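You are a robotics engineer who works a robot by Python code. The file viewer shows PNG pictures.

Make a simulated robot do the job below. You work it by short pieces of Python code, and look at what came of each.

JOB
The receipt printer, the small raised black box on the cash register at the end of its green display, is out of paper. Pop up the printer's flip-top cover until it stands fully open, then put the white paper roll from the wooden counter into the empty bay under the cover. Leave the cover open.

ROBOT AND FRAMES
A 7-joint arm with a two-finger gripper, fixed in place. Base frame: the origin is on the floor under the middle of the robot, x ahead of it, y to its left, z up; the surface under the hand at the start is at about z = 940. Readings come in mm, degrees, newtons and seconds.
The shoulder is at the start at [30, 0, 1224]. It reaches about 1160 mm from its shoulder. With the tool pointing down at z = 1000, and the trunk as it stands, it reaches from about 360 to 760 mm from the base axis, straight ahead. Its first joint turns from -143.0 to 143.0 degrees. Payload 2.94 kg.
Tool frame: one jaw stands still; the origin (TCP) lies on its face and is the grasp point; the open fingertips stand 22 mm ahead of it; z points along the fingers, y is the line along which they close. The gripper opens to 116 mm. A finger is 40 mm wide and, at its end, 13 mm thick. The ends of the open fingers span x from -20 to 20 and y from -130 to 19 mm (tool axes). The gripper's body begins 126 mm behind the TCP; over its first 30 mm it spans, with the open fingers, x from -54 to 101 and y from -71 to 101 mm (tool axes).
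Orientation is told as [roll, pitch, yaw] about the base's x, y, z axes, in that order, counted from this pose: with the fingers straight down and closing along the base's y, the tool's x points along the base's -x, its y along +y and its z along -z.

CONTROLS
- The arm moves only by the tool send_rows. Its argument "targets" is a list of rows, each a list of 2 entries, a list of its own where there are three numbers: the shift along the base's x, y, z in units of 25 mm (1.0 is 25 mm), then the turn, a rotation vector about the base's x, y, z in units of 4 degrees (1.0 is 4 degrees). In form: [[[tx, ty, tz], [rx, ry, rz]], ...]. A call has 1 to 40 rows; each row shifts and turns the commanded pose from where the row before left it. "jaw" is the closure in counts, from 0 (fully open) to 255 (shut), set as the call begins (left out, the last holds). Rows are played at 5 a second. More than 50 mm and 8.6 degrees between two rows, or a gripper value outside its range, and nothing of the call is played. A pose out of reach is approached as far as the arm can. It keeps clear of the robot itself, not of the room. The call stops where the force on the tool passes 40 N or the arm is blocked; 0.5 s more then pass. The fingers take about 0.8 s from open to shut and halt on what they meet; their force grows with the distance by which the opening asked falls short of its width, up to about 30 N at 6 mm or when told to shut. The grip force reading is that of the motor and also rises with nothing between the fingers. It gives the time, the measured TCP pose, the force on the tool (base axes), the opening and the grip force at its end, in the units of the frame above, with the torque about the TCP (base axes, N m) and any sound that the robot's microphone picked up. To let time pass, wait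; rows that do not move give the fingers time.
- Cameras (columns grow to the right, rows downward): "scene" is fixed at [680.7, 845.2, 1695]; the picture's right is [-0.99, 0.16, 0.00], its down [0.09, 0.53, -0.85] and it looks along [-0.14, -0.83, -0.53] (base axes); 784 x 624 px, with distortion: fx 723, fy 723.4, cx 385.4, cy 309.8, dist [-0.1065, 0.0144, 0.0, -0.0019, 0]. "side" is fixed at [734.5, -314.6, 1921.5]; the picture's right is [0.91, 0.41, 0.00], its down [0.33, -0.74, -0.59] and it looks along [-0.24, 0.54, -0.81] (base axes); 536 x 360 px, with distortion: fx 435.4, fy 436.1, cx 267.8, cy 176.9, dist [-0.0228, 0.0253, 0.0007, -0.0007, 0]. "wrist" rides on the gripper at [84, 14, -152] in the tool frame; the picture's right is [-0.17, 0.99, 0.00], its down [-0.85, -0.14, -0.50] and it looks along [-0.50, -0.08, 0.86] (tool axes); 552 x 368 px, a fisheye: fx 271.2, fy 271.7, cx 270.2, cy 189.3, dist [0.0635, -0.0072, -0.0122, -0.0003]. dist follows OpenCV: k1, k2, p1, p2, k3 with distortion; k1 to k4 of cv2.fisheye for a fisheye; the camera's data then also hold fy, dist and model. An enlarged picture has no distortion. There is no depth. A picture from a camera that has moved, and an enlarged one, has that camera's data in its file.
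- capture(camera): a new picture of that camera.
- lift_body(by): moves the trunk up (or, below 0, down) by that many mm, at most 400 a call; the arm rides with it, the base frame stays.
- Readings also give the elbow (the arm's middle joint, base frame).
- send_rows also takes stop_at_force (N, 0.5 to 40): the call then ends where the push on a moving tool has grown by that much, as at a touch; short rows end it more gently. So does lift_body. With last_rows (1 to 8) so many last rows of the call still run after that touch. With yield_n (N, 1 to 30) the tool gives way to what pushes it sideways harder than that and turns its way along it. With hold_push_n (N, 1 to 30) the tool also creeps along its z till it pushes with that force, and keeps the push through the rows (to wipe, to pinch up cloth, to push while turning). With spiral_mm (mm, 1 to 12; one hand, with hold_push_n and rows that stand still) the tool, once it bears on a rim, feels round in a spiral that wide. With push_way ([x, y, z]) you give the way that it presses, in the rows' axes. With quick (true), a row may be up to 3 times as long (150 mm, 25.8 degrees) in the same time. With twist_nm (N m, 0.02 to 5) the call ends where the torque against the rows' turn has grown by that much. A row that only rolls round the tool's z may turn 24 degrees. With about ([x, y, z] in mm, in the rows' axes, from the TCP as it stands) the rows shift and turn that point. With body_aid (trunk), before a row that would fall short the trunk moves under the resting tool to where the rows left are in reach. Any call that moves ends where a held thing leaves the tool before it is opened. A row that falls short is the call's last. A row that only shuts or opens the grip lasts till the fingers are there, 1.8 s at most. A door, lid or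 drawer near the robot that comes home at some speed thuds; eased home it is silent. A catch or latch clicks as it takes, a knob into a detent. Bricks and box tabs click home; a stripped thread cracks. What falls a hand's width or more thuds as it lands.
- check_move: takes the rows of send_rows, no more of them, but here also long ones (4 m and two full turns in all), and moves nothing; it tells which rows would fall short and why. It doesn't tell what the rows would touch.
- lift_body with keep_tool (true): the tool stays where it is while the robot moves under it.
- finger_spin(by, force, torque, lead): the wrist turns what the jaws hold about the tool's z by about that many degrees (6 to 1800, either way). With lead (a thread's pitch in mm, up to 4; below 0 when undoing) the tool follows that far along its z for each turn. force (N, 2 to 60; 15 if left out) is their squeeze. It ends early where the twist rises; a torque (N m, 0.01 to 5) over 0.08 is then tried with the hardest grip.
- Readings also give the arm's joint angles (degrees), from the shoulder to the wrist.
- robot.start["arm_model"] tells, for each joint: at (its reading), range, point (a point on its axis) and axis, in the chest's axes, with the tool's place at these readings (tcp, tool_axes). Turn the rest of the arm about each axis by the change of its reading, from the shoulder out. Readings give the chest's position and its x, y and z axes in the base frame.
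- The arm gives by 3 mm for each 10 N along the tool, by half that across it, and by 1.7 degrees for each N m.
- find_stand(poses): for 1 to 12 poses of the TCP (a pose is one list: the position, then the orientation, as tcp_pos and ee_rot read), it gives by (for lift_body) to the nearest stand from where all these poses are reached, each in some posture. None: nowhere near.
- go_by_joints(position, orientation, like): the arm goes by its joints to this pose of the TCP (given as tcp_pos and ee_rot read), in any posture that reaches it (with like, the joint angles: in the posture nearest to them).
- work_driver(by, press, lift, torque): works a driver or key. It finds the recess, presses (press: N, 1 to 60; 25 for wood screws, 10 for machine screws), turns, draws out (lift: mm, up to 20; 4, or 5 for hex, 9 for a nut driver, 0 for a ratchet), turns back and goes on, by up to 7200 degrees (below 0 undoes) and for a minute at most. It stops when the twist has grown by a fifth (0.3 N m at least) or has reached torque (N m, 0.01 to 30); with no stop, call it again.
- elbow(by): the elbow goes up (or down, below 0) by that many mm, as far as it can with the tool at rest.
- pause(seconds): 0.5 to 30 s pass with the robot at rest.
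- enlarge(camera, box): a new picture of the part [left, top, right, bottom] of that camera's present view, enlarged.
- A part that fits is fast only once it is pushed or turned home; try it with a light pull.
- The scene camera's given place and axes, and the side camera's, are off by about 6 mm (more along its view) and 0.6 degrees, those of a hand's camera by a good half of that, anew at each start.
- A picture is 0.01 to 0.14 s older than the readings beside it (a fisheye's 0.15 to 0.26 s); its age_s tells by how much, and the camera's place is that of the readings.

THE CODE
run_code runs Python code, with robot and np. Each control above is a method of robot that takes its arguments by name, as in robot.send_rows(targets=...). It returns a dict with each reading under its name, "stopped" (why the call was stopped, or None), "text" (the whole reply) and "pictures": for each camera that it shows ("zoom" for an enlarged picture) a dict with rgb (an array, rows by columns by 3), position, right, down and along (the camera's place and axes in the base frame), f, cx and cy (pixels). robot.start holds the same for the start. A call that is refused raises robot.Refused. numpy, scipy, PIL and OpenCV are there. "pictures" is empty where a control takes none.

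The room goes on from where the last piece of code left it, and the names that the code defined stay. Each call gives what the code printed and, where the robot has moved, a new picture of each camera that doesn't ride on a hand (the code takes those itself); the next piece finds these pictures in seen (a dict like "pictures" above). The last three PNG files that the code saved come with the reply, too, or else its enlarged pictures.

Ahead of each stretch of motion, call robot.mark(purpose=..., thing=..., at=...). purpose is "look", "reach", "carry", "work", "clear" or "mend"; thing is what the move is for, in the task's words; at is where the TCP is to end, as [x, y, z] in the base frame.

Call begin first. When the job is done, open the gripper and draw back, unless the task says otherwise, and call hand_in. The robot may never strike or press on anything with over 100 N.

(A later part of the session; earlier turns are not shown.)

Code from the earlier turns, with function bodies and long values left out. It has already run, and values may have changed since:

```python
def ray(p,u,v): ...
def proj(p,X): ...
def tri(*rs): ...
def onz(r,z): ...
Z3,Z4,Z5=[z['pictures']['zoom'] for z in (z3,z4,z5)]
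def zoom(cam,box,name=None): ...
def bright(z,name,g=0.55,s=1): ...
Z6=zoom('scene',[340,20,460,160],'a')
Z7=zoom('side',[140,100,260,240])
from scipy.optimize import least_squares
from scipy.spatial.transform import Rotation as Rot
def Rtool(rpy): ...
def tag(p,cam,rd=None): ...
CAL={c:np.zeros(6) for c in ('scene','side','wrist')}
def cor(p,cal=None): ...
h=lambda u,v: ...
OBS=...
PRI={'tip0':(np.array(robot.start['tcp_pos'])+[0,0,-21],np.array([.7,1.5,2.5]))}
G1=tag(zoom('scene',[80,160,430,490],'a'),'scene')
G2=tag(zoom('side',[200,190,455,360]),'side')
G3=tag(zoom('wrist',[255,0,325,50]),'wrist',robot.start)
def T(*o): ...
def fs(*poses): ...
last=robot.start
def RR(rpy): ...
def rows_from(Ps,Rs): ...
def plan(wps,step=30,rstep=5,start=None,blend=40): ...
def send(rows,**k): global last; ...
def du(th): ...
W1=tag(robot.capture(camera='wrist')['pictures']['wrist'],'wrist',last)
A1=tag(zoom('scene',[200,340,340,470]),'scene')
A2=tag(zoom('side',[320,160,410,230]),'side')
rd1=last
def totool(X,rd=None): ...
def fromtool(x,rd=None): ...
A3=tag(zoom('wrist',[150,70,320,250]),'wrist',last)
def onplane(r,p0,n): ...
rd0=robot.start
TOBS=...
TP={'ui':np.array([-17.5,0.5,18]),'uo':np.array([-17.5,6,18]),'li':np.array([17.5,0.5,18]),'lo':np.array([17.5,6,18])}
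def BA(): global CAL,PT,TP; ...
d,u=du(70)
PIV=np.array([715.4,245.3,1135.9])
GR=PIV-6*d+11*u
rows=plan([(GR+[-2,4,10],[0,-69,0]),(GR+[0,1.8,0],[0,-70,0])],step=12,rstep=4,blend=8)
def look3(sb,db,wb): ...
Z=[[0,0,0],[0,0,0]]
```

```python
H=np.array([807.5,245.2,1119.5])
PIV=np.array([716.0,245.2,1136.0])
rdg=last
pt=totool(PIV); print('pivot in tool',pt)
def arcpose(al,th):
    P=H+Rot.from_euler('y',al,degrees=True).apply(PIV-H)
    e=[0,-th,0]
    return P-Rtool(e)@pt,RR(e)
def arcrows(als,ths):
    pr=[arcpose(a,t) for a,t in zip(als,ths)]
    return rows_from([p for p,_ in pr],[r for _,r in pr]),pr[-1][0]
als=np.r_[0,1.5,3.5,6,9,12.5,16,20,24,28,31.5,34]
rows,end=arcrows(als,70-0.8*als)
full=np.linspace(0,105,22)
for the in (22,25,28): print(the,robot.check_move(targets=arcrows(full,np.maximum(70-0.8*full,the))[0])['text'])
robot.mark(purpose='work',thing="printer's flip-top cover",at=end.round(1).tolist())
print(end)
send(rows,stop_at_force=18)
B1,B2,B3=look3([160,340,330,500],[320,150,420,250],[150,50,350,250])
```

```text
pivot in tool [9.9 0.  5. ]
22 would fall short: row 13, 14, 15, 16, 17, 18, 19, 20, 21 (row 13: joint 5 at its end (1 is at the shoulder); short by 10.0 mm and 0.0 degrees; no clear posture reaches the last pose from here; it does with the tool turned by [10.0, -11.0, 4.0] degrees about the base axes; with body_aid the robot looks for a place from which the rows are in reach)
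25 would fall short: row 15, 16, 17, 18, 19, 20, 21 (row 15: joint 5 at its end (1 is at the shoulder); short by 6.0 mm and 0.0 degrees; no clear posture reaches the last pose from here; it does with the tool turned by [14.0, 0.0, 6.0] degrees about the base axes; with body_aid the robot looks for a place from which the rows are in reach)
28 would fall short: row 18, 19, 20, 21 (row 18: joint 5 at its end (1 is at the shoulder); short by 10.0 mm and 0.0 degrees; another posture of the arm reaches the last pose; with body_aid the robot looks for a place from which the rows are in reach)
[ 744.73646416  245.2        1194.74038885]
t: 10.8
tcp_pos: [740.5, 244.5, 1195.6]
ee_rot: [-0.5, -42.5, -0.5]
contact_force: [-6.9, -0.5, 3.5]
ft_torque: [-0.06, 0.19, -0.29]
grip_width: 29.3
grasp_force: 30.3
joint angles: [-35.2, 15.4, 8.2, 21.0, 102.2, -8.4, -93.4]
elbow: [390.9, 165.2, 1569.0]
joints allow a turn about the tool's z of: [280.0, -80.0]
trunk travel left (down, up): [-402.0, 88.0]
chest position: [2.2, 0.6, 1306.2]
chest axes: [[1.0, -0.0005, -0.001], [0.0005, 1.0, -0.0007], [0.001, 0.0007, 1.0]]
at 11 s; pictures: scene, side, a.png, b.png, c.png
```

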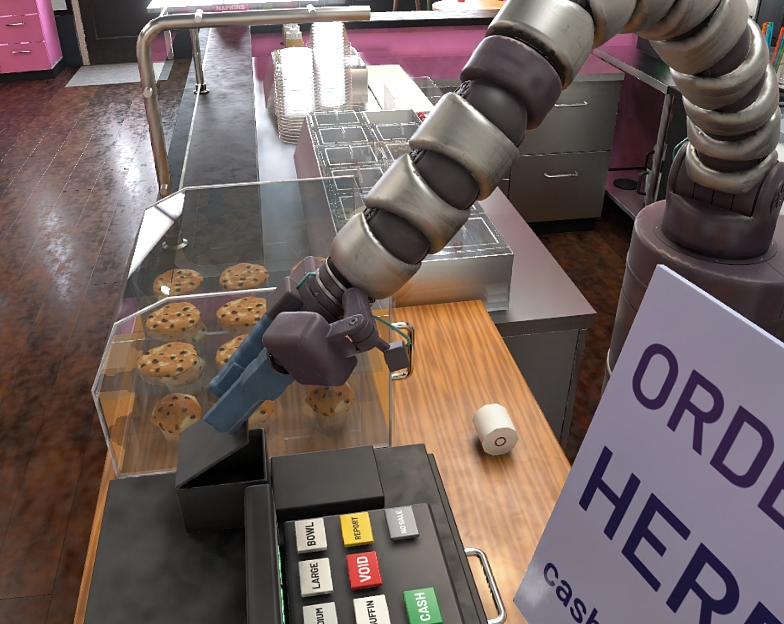

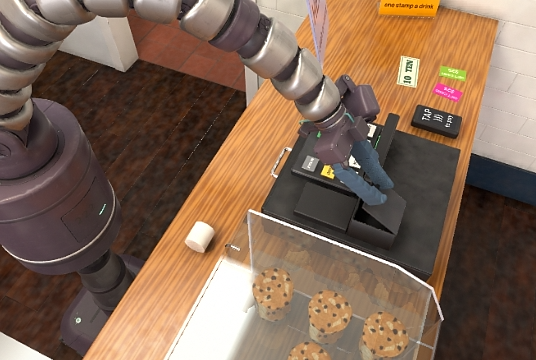

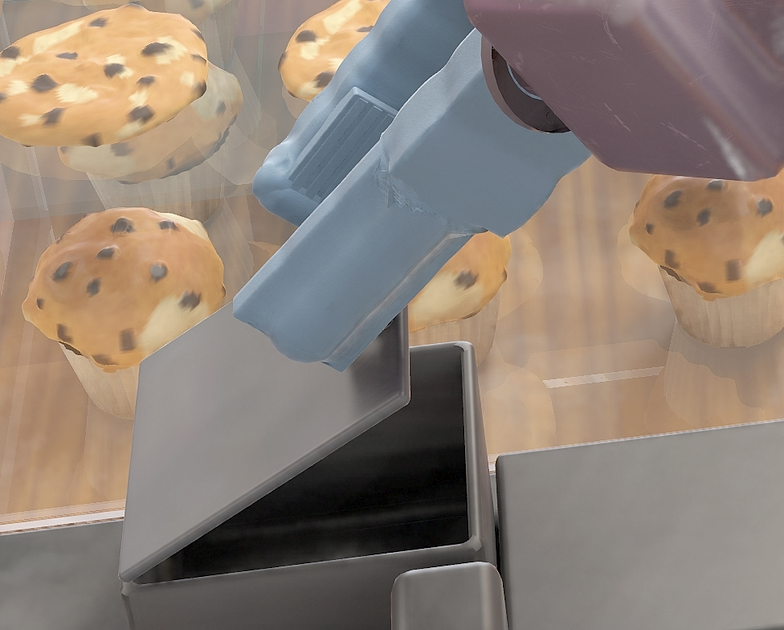

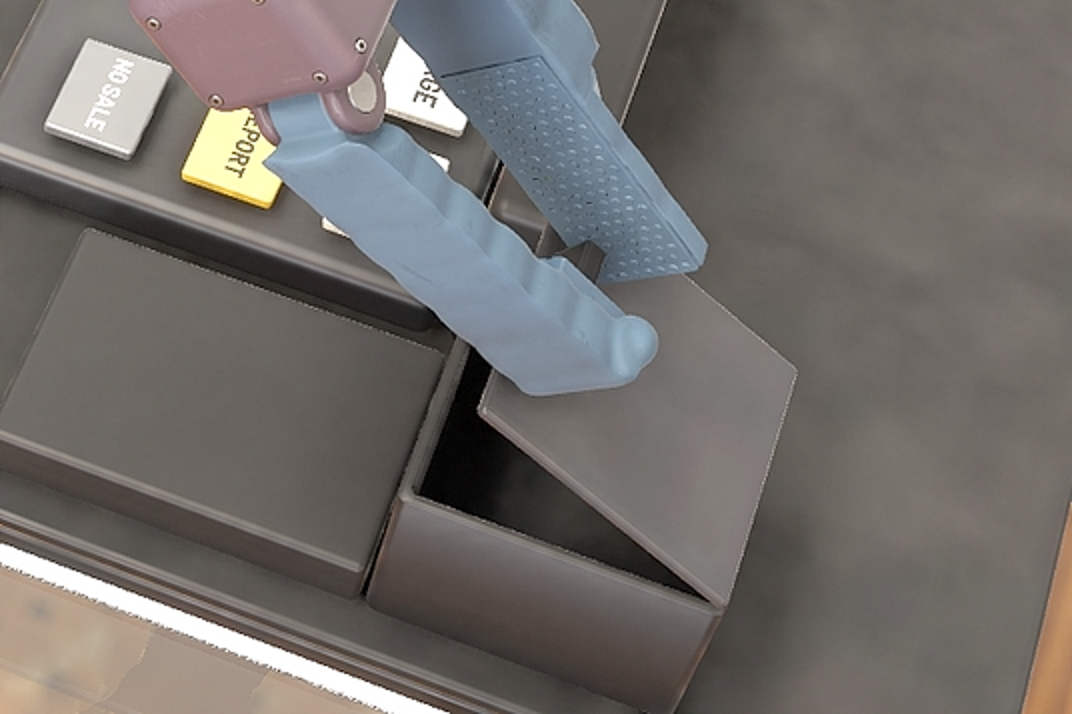

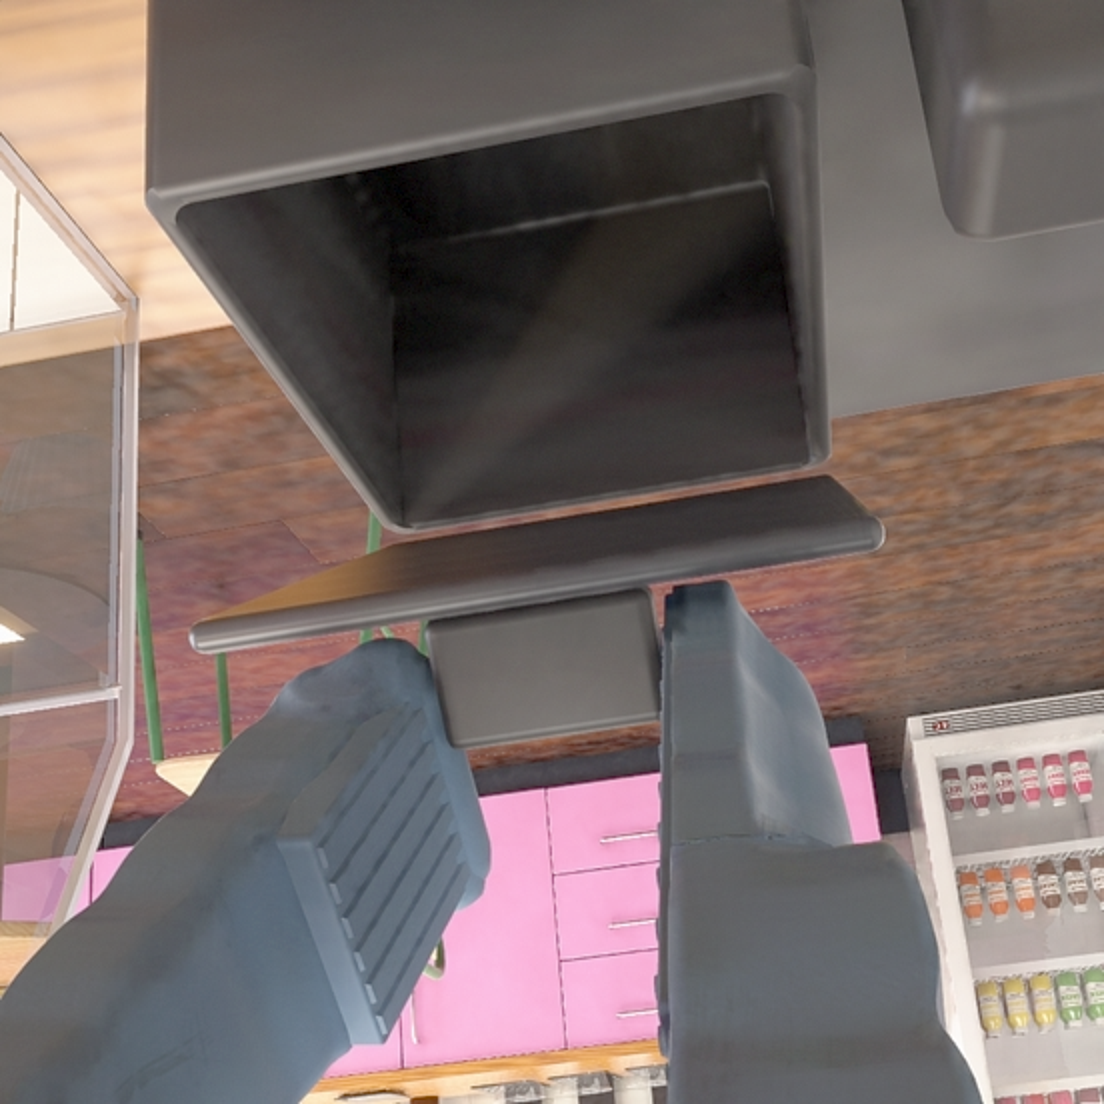

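```python
c={'n+':T((B1,(407,394)),(B3,h(882,543))),'n-':T((B2,h(481,409)),(B3,h(195,649))),'f-':T((B1,(141,363)),(B2,h(725,601))),'f+':T((B1,(120,573)),(B2,h(797,371)))}
for k,v in c.items(): print(k,v,PT[k].round(1))
A=np.array([PT[k][[0,2]] for k in c]);B=np.array([c[k][0][[0,2]] for k in c])
a=A-A.mean(0);b=B-B.mean(0);ang=np.arctan2((a[:,0]*b[:,1]-a[:,1]*b[:,0]).sum(),(a*b).sum())
M=np.array([[np.cos(ang),-np.sin(ang)],[np.sin(ang),np.cos(ang)]])
print(np.degrees(ang),np.linalg.solve(np.eye(2)-M,B.mean(0)-M@A.mean(0)))
Pn=fromtool(pt);print('pivot now',Pn.round(1),np.linalg.norm((Pn-H)[[0,2]]),np.linalg.norm((PIV-H)[[0,2]]))
print('rim inner n-',T((B1,(461,349)),(B2,h(416,491)),(B3,h(178,210))),'n+',T((B1,(470,541)),(B3,h(795,96))))
print('floor far +y',onplane(ray(cor(B3),*h(768,182)),[804,0,0],np.array([1.,0,0])).round(1),onplane(ray(cor(B3),*h(392,250)),[804,0,0],np.array([1.,0,0])).round(1))
print('rim far inner',onz(ray(cor(B3),*h(806,463)),1116.5),onz(ray(cor(B3),*h(404,524)),1116.5))
full=np.linspace(34,110,20)
for the in (26,28,30,32,35,38):
    print(the,robot.check_move(targets=arcrows(full,np.interp(full,[34,90],[42.5,the]))[0])['text'])
print(full.round())
```

```text
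n+ (array([ 724.8,  273.4, 1176.2]), [0.2, 0.2]) [ 710.   274.2 1122.8]
n- (array([ 724.7,  185.8, 1176. ]), [0.0, 0.0]) [ 710.1  185.9 1121.6]
f- (array([ 807.7,  186.7, 1123.1]), [0.3, 0.3]) [ 808.3  185.9 1122.5]
f+ (array([ 808.1,  273.4, 1123.6]), [0.1, 0.1]) [ 808.3  274.3 1123.1]
-32.73534147272847 [ 809.11117635 1123.9312838 ]
pivot now [ 736.6  244.5 1185.2] 96.69375540802258 92.9758033038704
rim inner n- (array([ 713.7,  189.5, 1117.2]), [0.7, 0.4, 0.7]) n+ (array([ 713.6,  271.4, 1117.6]), [0.6, 0.6])
floor far +y [ 804.   270.2 1051.2] [ 804.   189.7 1050.7]
rim far inner [ 805.7  269.1 1116.5] [ 803.6  189.5 1116.5]
26 would fall short: row 13, 14, 15, 16, 17, 18 (row 13: joint 5 at its end (1 is at the shoulder); short by 4.0 mm and 1.0 degrees; no clear posture reaches the last pose from here; it does with the tool turned by [13.0, 0.0, 7.0] degrees about the base axes; with body_aid the robot looks for a place from which the rows are in reach)
28 would fall short: row 14, 15, 16, 17, 18, 19 (row 14: joint 5 at its end (1 is at the shoulder); short by 6.0 mm and 1.0 degrees; the last pose is in reach with the trunk moved by 50.0 mm; with body_aid the robot looks for a place from which the rows are in reach)
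30 would fall short: row 16, 17, 18, 19 (row 16: joint 5 at its end (1 is at the shoulder); short by 5.0 mm and 0.0 degrees; another posture of the arm reaches the last pose; with body_aid the robot looks for a place from which the rows are in reach)
32 would fall short: row 18, 19 (row 18: joint 5 at its end (1 is at the shoulder); short by 7.0 mm and 0.0 degrees; another posture of the arm reaches the last pose; with body_aid the robot looks for a place from which the rows are in reach)
35 every row is in reach
38 every row is in reach
[ 34.  38.  42.  46.  50.  54.  58.  62.  66.  70.  74.  78.  82.  86.
  90.  94.  98. 102. 106. 110.]
at 11 s; pictures: scene, side
```

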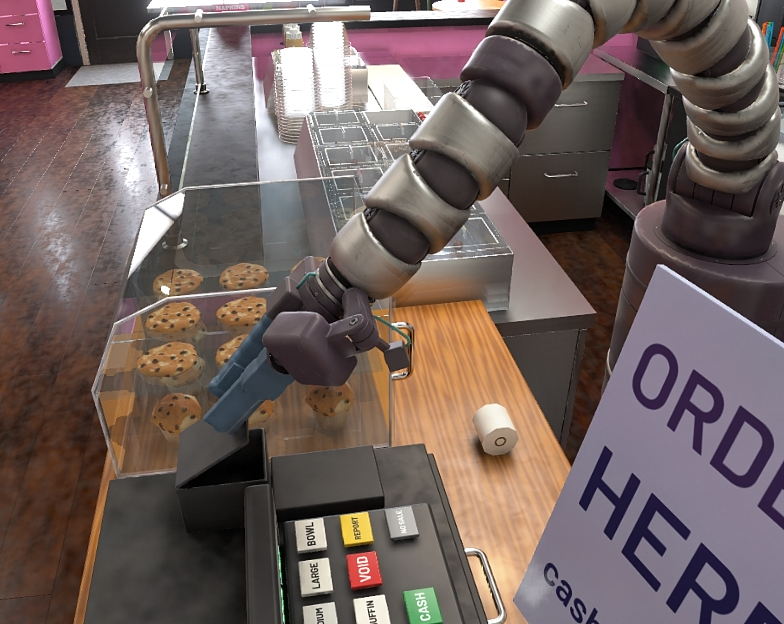

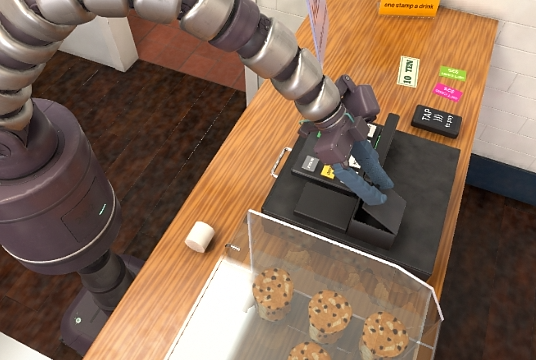

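```python
H=np.array([809,244.5,1123.8])
Pn=fromtool(pt); PIV=H+Rot.from_euler('y',-33,degrees=True).apply(Pn-H); print(PIV)
als=np.r_[33,35,38,np.arange(42,90,4),89,91.5,93]
rows,end=arcrows(als,np.interp(als,[33,85],[42.5,31]))
for i in range(2):
    rows[i][0][0]+=-0.7/25; rows[i][0][2]+=0.45/25
print(robot.check_move(targets=rows)['text'],end)
robot.mark(purpose='work',thing="printer's flip-top cover",at=end.round(1).tolist())
send(rows,stop_at_force=14)
B1,B2,B3=look3([110,330,290,510],[330,140,440,250],[150,50,350,250])
```

```text
[ 714.80758111  244.49058768 1135.87213283]
every row is in reach [ 831.89600461  244.49058768 1226.61623828]
t: 15.5
tcp_pos: [833.0, 244.5, 1225.2]
ee_rot: [-0.3, -30.6, -0.5]
contact_force: [-4.9, 0.3, -5.1]
ft_torque: [0.02, 0.36, -0.15]
grip_width: 29.3
grasp_force: 29.6
joint angles: [-38.3, 23.6, 11.3, 4.1, 162.7, -20.8, -160.5]
elbow: [455.6, 188.6, 1514.4]
joints allow a turn about the tool's z of: [330.0, -10.0]
trunk travel left (down, up): [-402.0, 88.0]
chest position: [3.6, 1.4, 1307.0]
chest axes: [[1.0, -0.0001, -0.0023], [0.0001, 1.0, -0.0013], [0.0023, 0.0013, 1.0]]
at 15 s; pictures: scene, side, a.png, b.png, c.png
```

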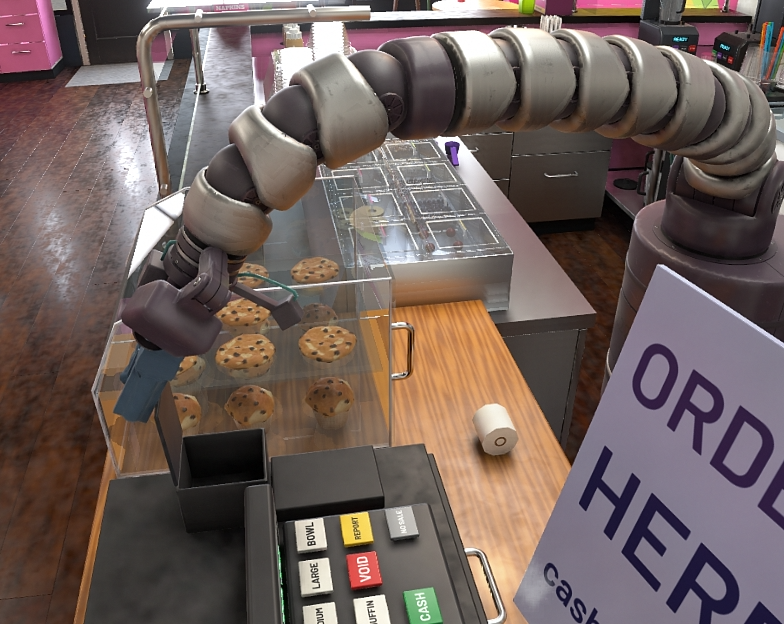

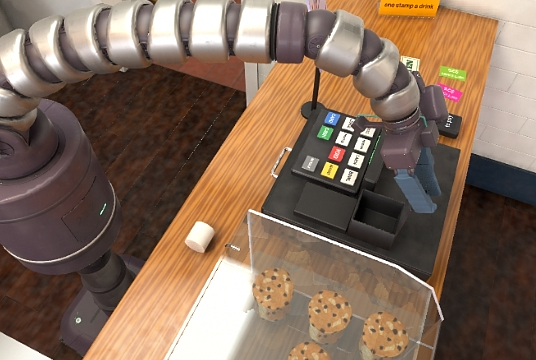

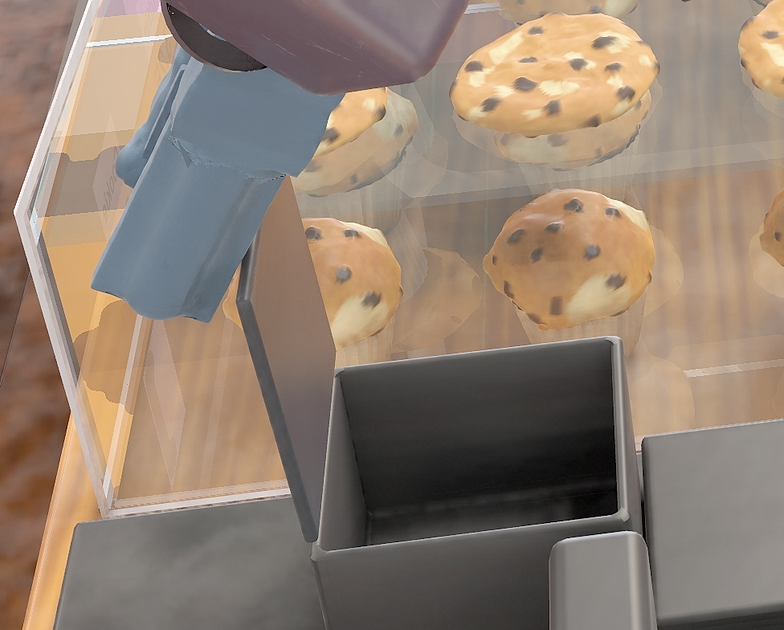

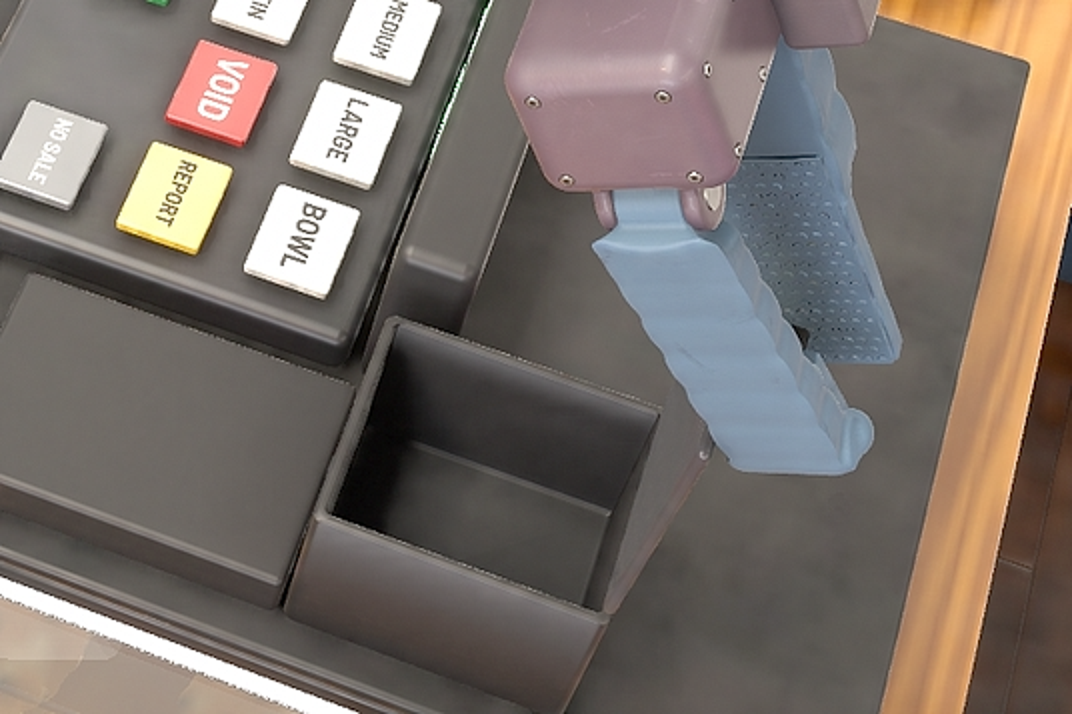

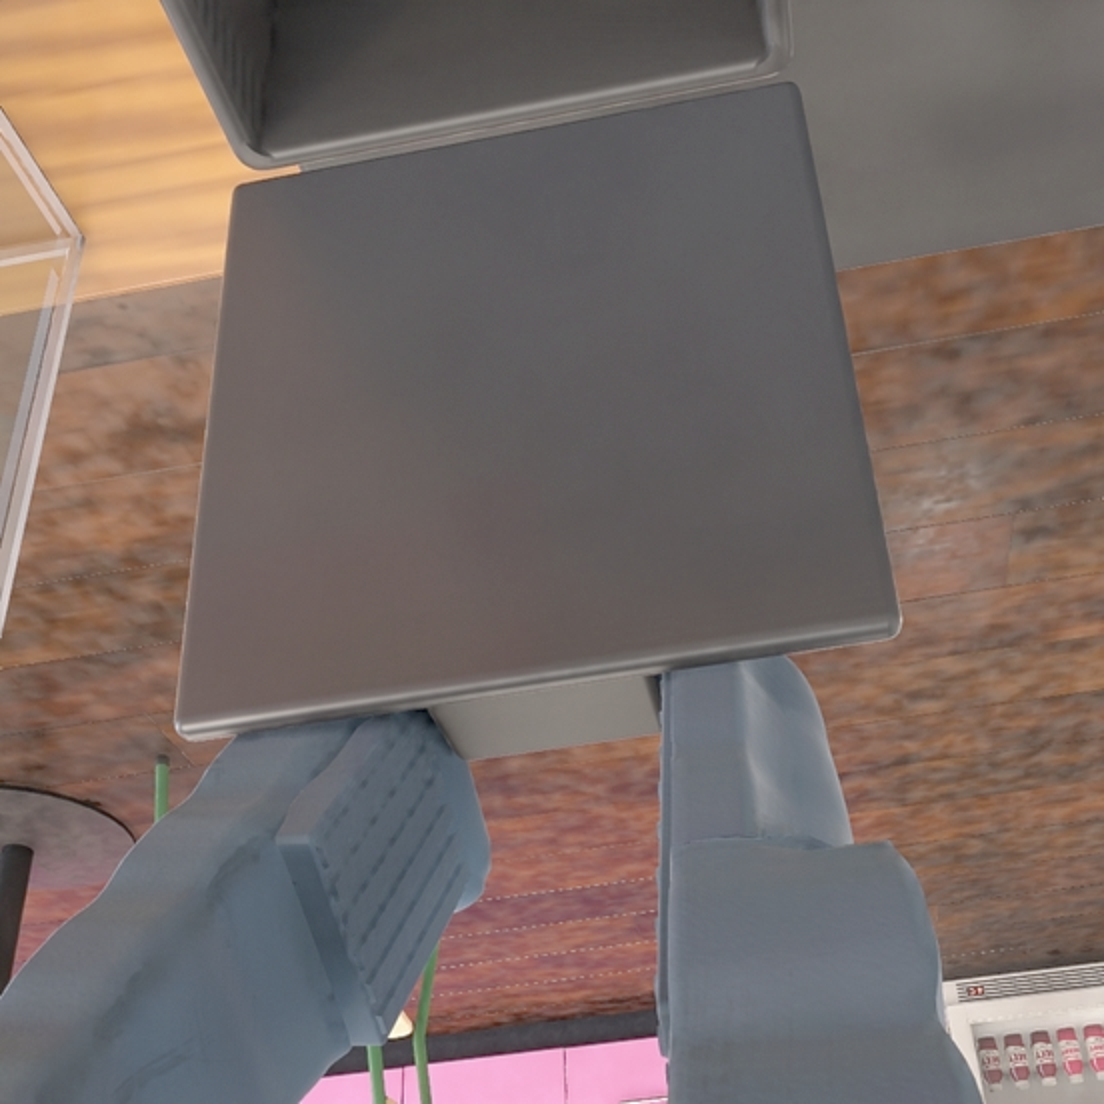

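```python
c={'n+':T((B1,(243,301)),(B3,h(899,628))),'n-':T((B2,h(706,456)),(B3,h(178,730)))}
for k,v in c.items():
    X=v[0]; print(k,v,totool(X),np.degrees(np.arctan2(X[2]-H[2],H[0]-X[0])))
print('rim',T((B1,(343,377)),(B2,h(596,609)),(B3,h(262,156))),T((B1,(324,549)),(B2,h(655,411)),(B3,h(768,62))),T((B1,(612,341)),(B2,h(331,511))),T((B1,(620,514)),(B2,h(397,324))))
print('floor',onplane(ray(cor(B2),*h(608,512)),[0,270.5,0],np.array([0,1.,0])).round(1), onplane(ray(cor(B1),369,515),[0,189.5,0],np.array([0,1.,0])).round(1))
print(fromtool(pt))
```

```text
n+ (array([ 811.8,  272.5, 1221.1]), [0.2, 0.2]) [20.5 27.8 -7.5] 91.64834450489612
n- (array([ 811.5,  185.5, 1221. ]), [0.8, 0.8]) [ 20.2 -59.2  -6.8] 91.47333205485931
rim (array([ 804.6,  190.1, 1117.2]), [1.5, 1.3, 2.4]) (array([ 804.7,  270.6, 1118.7]), [1.5, 1.7, 2.4]) (array([ 713.7,  189.9, 1117.5]), [0.7, 0.7]) (array([ 713. ,  271.7, 1116.6]), [0.1, 0.1])
floor [ 803.   270.5 1052.5] [ 804.6  189.5 1049.7]
[ 827.02382522  244.52597247 1215.85683884]
at 15 s; pictures: none, as the robot has not moved
```

```python
Pn=np.array([813.5,244.5,1221.0]); pt=totool(Pn); print(pt)
PIV=H+Rot.from_euler('y',-92,degrees=True).apply(Pn-H)
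als=np.r_[92,92.5,np.arange(94,113,2)]
for the in (33,34,35,36,38):
    rows,end=arcrows(als,np.interp(als,[92,112],[30.6,the]))
    t=robot.check_move(targets=rows)['text']; print(the,t,end)
    if t.startswith('every'): break
def hm():
    F=np.array(last.get('mean force',last['contact_force']));r=(np.array(last['tcp_pos'])-H)/1000
    return last['ft_torque'][1]+r[2]*F[0]-r[0]*F[2]
if t.startswith('every'):
    robot.mark(purpose='work',thing="printer's flip-top cover",at=end.round(1).tolist())
    send(rows,jaw=193,stop_at_force=3.5); print('hinge moment',hm())
    B1,B2,B3=look3([90,330,270,510],[330,140,450,250],[150,50,350,250])
```

```text
[18.9 -0.2 -6.3]
33 would fall short: row 6, 8, 10 (row 6: joint 5 at its end (1 is at the shoulder); short by 5.0 mm and 0.0 degrees; another posture of the arm reaches the last pose; with body_aid the robot looks for a place from which the rows are in reach) [ 865.75507438  244.7        1218.60908528]
34 would fall short: row 8, 11 (row 8: joint 5 at its end (1 is at the shoulder); short by 5.0 mm and 0.0 degrees; another posture of the arm reaches the last pose; with body_aid the robot looks for a place from which the rows are in reach) [ 865.66470014  244.7        1218.94484126]
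35 every row is in reach [ 865.56847991  244.7        1219.27896886]
t: 17.9
tcp_pos: [835.3, 244.7, 1225.6]
ee_rot: [-0.4, -31.4, 0.0]
contact_force: [-0.6, -0.4, 0.2]
ft_torque: [-0.06, 0.05, 0.05]
grip_width: 29.5
grasp_force: 7.2
joint angles: [-37.8, 23.4, 11.0, 4.5, 162.3, -20.2, -160.3]
elbow: [454.3, 183.0, 1517.3]
joints allow a turn about the tool's z of: [330.0, -10.0]
trunk travel left (down, up): [-402.0, 88.0]
chest position: [3.6, 1.3, 1307.1]
chest axes: [[1.0, 0.0, -0.0023], [0.0, 1.0, -0.0011], [0.0023, 0.0011, 1.0]]
stopped in row 3: the force on the tool changed by as much as was asked; the commanded pose now lies on the row's line, as far along as the tool got
hinge moment -0.016339999999999962
at 18 s; pictures: scene, side, a.png, b.png, c.png
```

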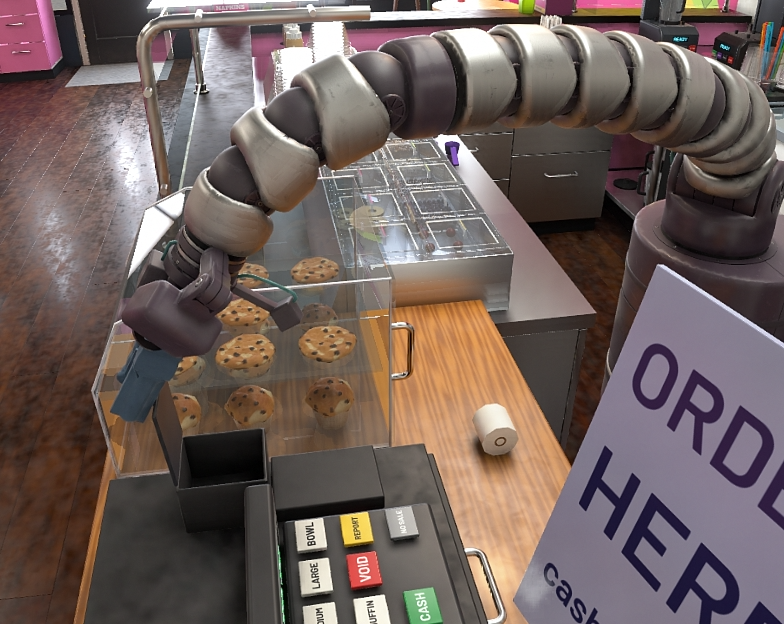

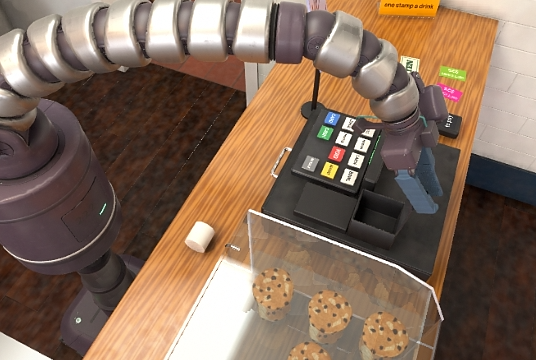

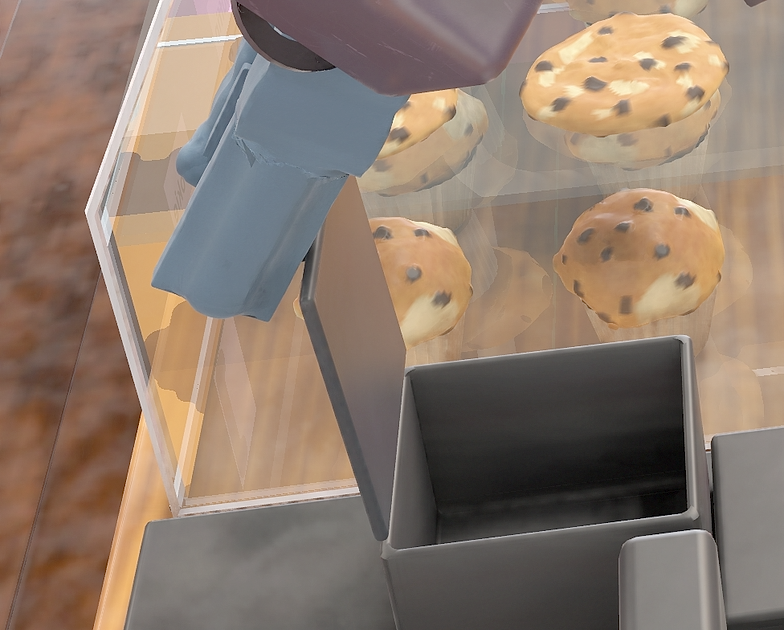

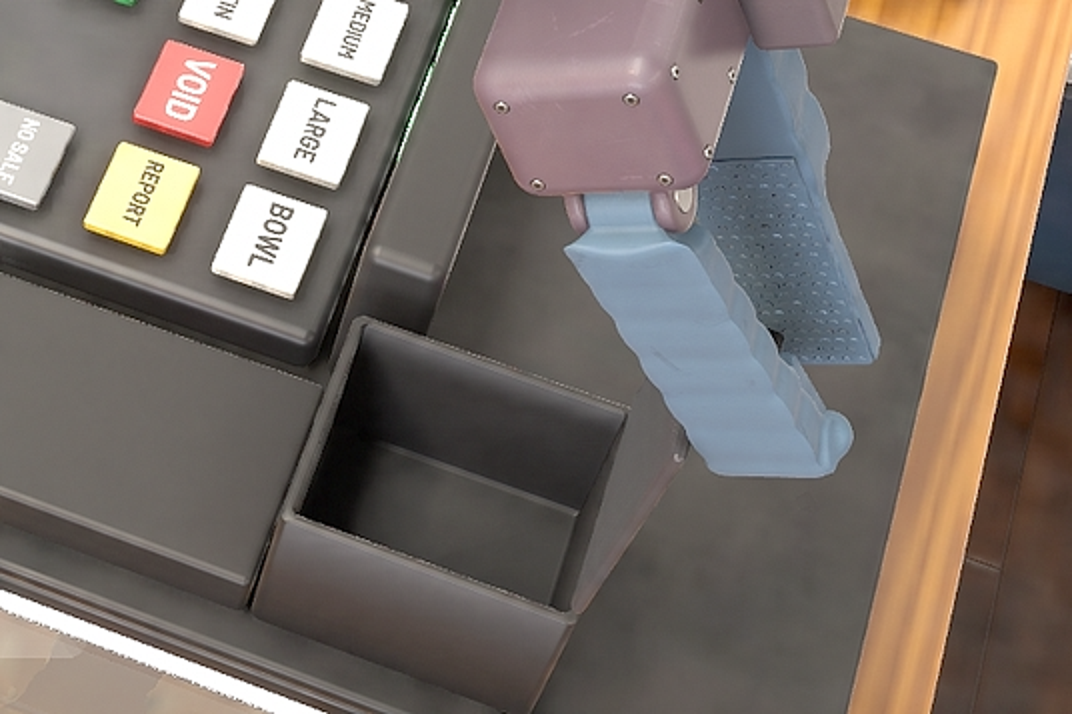

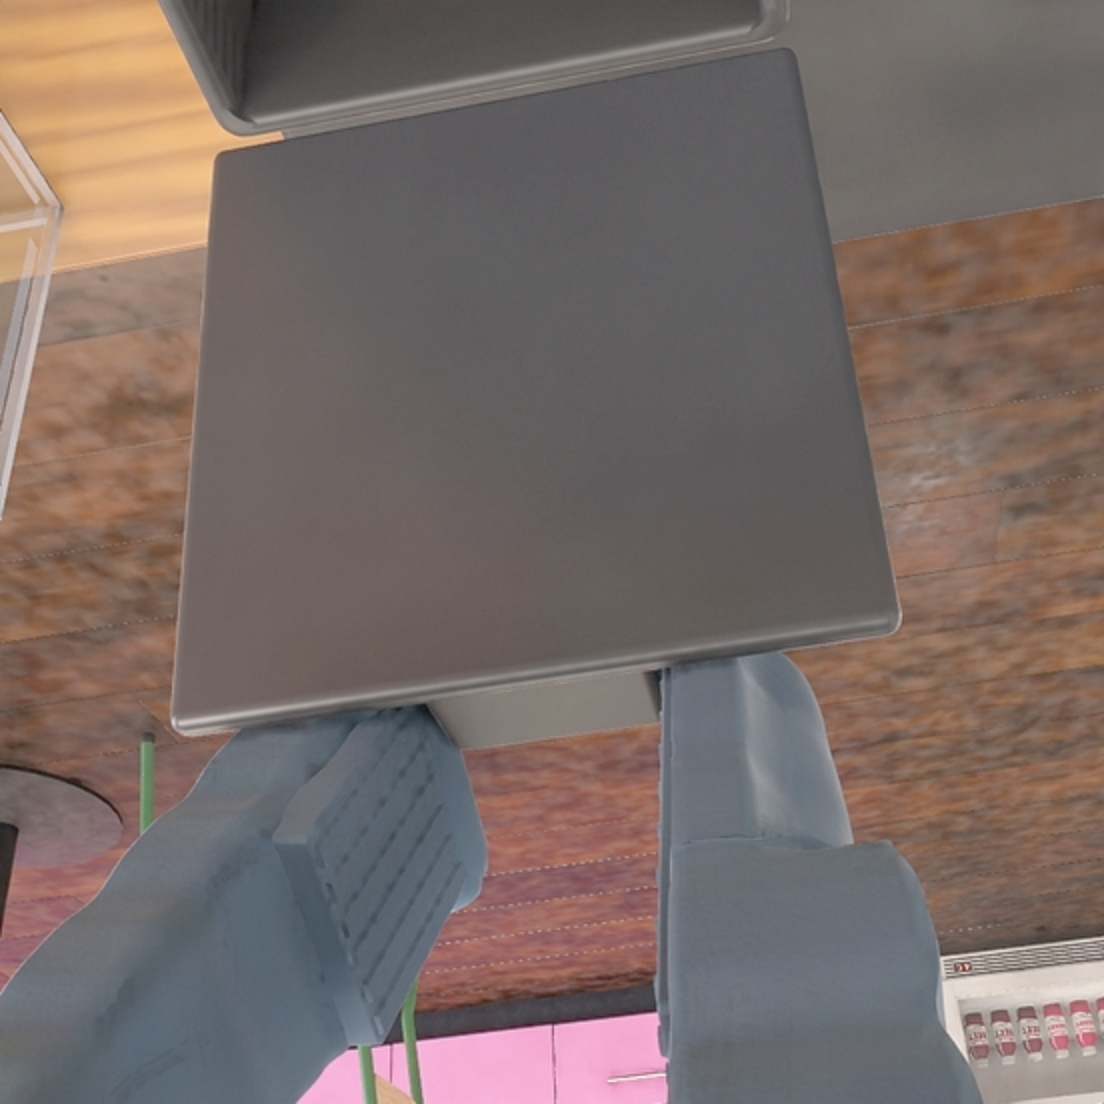

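```python
Pn=fromtool(pt); PIV=H+Rot.from_euler('y',-93.5,degrees=True).apply(Pn-H)
als=np.r_[93.5,np.arange(95,116,2)]
for the in (35,36,37,38):
    rows,end=arcrows(als,np.interp(als,[93.5,115],[31.4,the]))
    t=robot.check_move(targets=rows)['text']; print(the,t,end)
    if t.startswith('every'): break
if t.startswith('every'):
    robot.mark(purpose='work',thing="printer's flip-top cover",at=end.round(1).tolist())
    send(rows,stop_at_force=6); print('hinge moment',hm())
    B1,B2,B3=look3([70,330,270,510],[330,140,460,250],[150,50,350,250])
```

```text
35 would fall short: row 10 (row 10: joint 5 at its end (1 is at the shoulder); short by 5.0 mm and 0.0 degrees; another posture of the arm reaches the last pose; with body_aid the robot looks for a place from which the rows are in reach) [ 870.17337885  244.74398681 1217.51541591]
36 every row is in reach [ 870.07134194  244.74398681 1217.84781334]
t: 18.9
tcp_pos: [836.9, 244.1, 1226.7]
ee_rot: [-0.1, -32.1, -0.1]
contact_force: [0.8, 1.7, -1.2]
ft_torque: [0.05, -0.04, 0.0]
grip_width: 29.5
grasp_force: 7.4
joint angles: [-37.5, 23.2, 11.0, 4.9, 162.0, -19.6, -160.0]
elbow: [456.9, 183.0, 1519.5]
joints allow a turn about the tool's z of: [330.0, -10.0]
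trunk travel left (down, up): [-401.0, 89.0]
chest position: [3.9, 1.5, 1307.1]
chest axes: [[1.0, 0.0, -0.0025], [0.0, 1.0, -0.0013], [0.0025, 0.0013, 1.0]]
stopped in row 3: the force on the tool changed by as much as was asked; the commanded pose now lies on the row's line, as far along as the tool got
hinge moment 0.07580000000000003
at 19 s; pictures: scene, side, a.png, b.png, c.png
```

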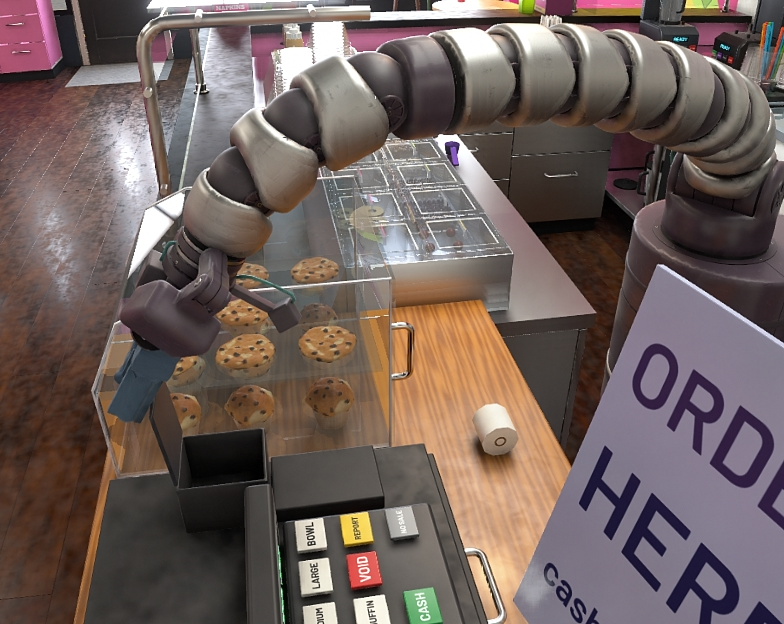

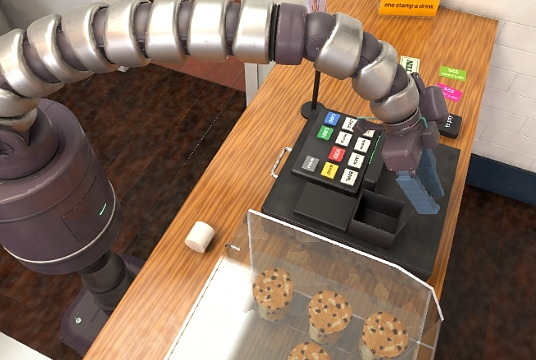

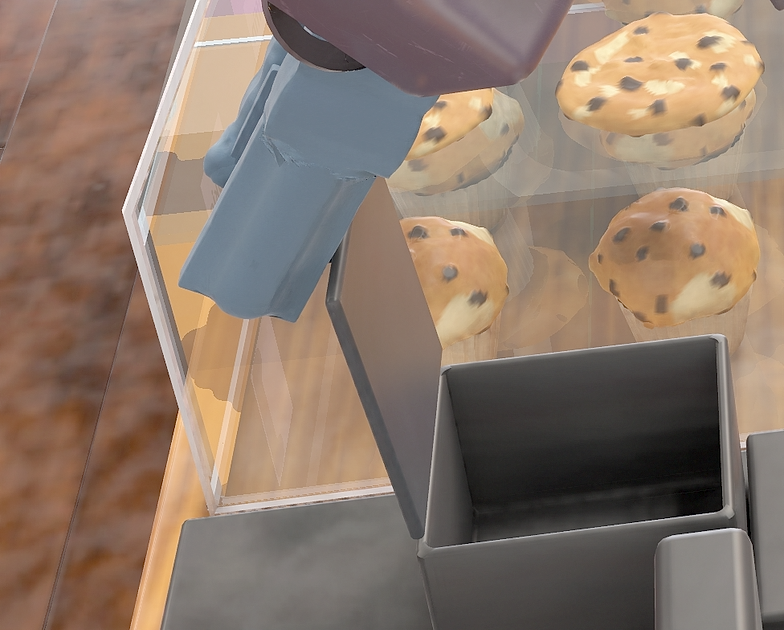

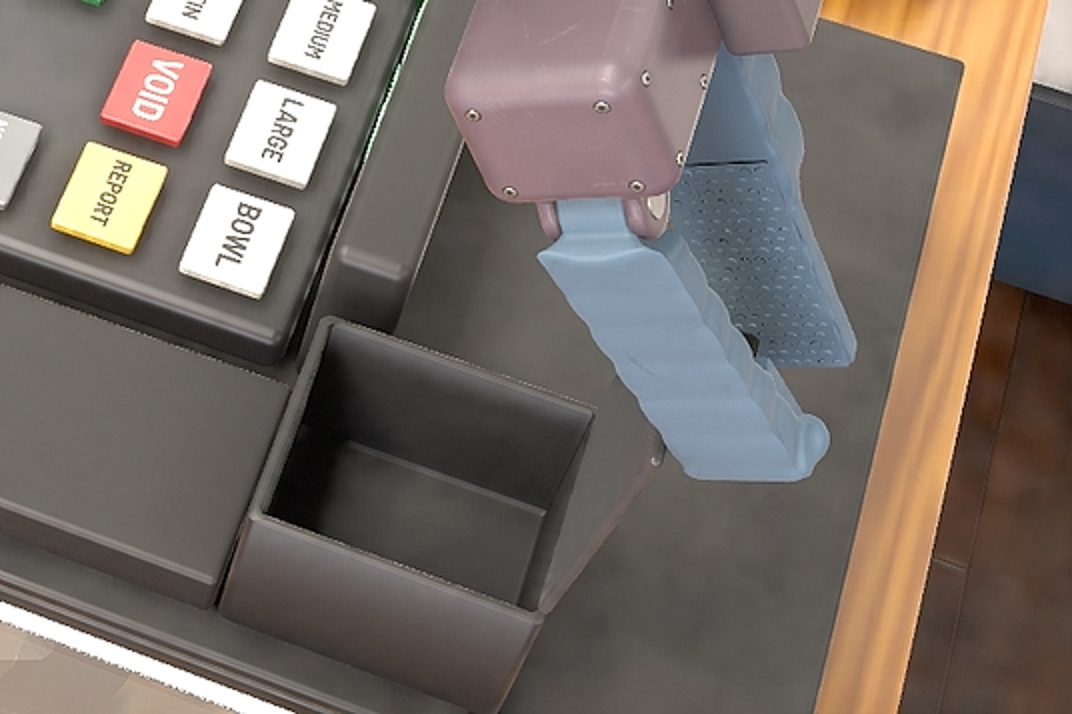

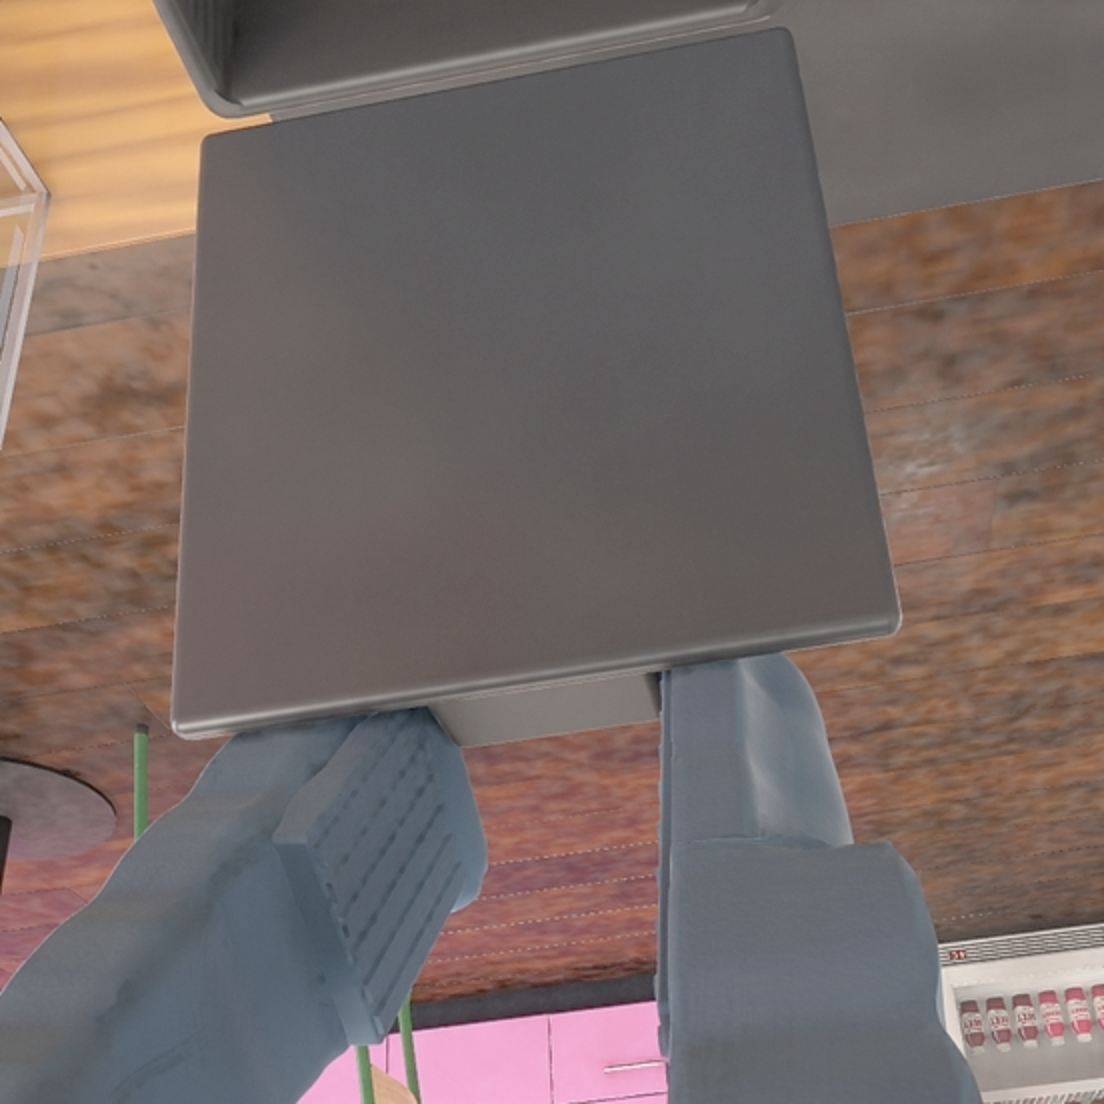

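```python
def covang(p,uv):
    X=onplane(ray(cor(p),*uv),[0,273,0],np.array([0,1.,0])); return X.round(1),np.degrees(np.arctan2(X[2]-H[2],H[0]-X[0]))+1.2
print(covang(B1,(333,303)))
Pn=fromtool(pt); PIV=H+Rot.from_euler('y',-95,degrees=True).apply(Pn-H)
rows,end=arcrows([95,96,97],[32.1,32.2,32.3])
robot.mark(purpose='work',thing="printer's flip-top cover",at=end.round(1).tolist())
send(rows+[Z,Z,Z]); print('hinge moment',hm())
B1,B2,B3=look3([70,330,270,510],[330,140,460,250],[150,50,350,250])
```

```text
(array([ 816.5,  273. , 1220.6]), np.float64(95.6458804510574))
t: 20.1
tcp_pos: [839.2, 245.1, 1224.0]
ee_rot: [0.0, -32.7, -0.1]
contact_force: [-1.5, 1.9, -4.2]
mean force: [-1.45, 2.06, -3.4]
ft_torque: [0.04, 0.05, 0.0]
grip_width: 29.5
grasp_force: 7.4
joint angles: [-37.5, 23.2, 11.0, 5.0, 161.7, -19.2, -159.7]
elbow: [453.4, 184.2, 1521.2]
joints allow a turn about the tool's z of: [330.0, -10.0]
trunk travel left (down, up): [-401.0, 89.0]
chest position: [3.8, 1.9, 1307.1]
chest axes: [[1.0, 0.0001, -0.0025], [-0.0001, 1.0, -0.0016], [0.0025, 0.0016, 1.0]]
hinge moment 0.007390000000000105
at 20 s; pictures: scene, side, a.png, b.png, c.png
```

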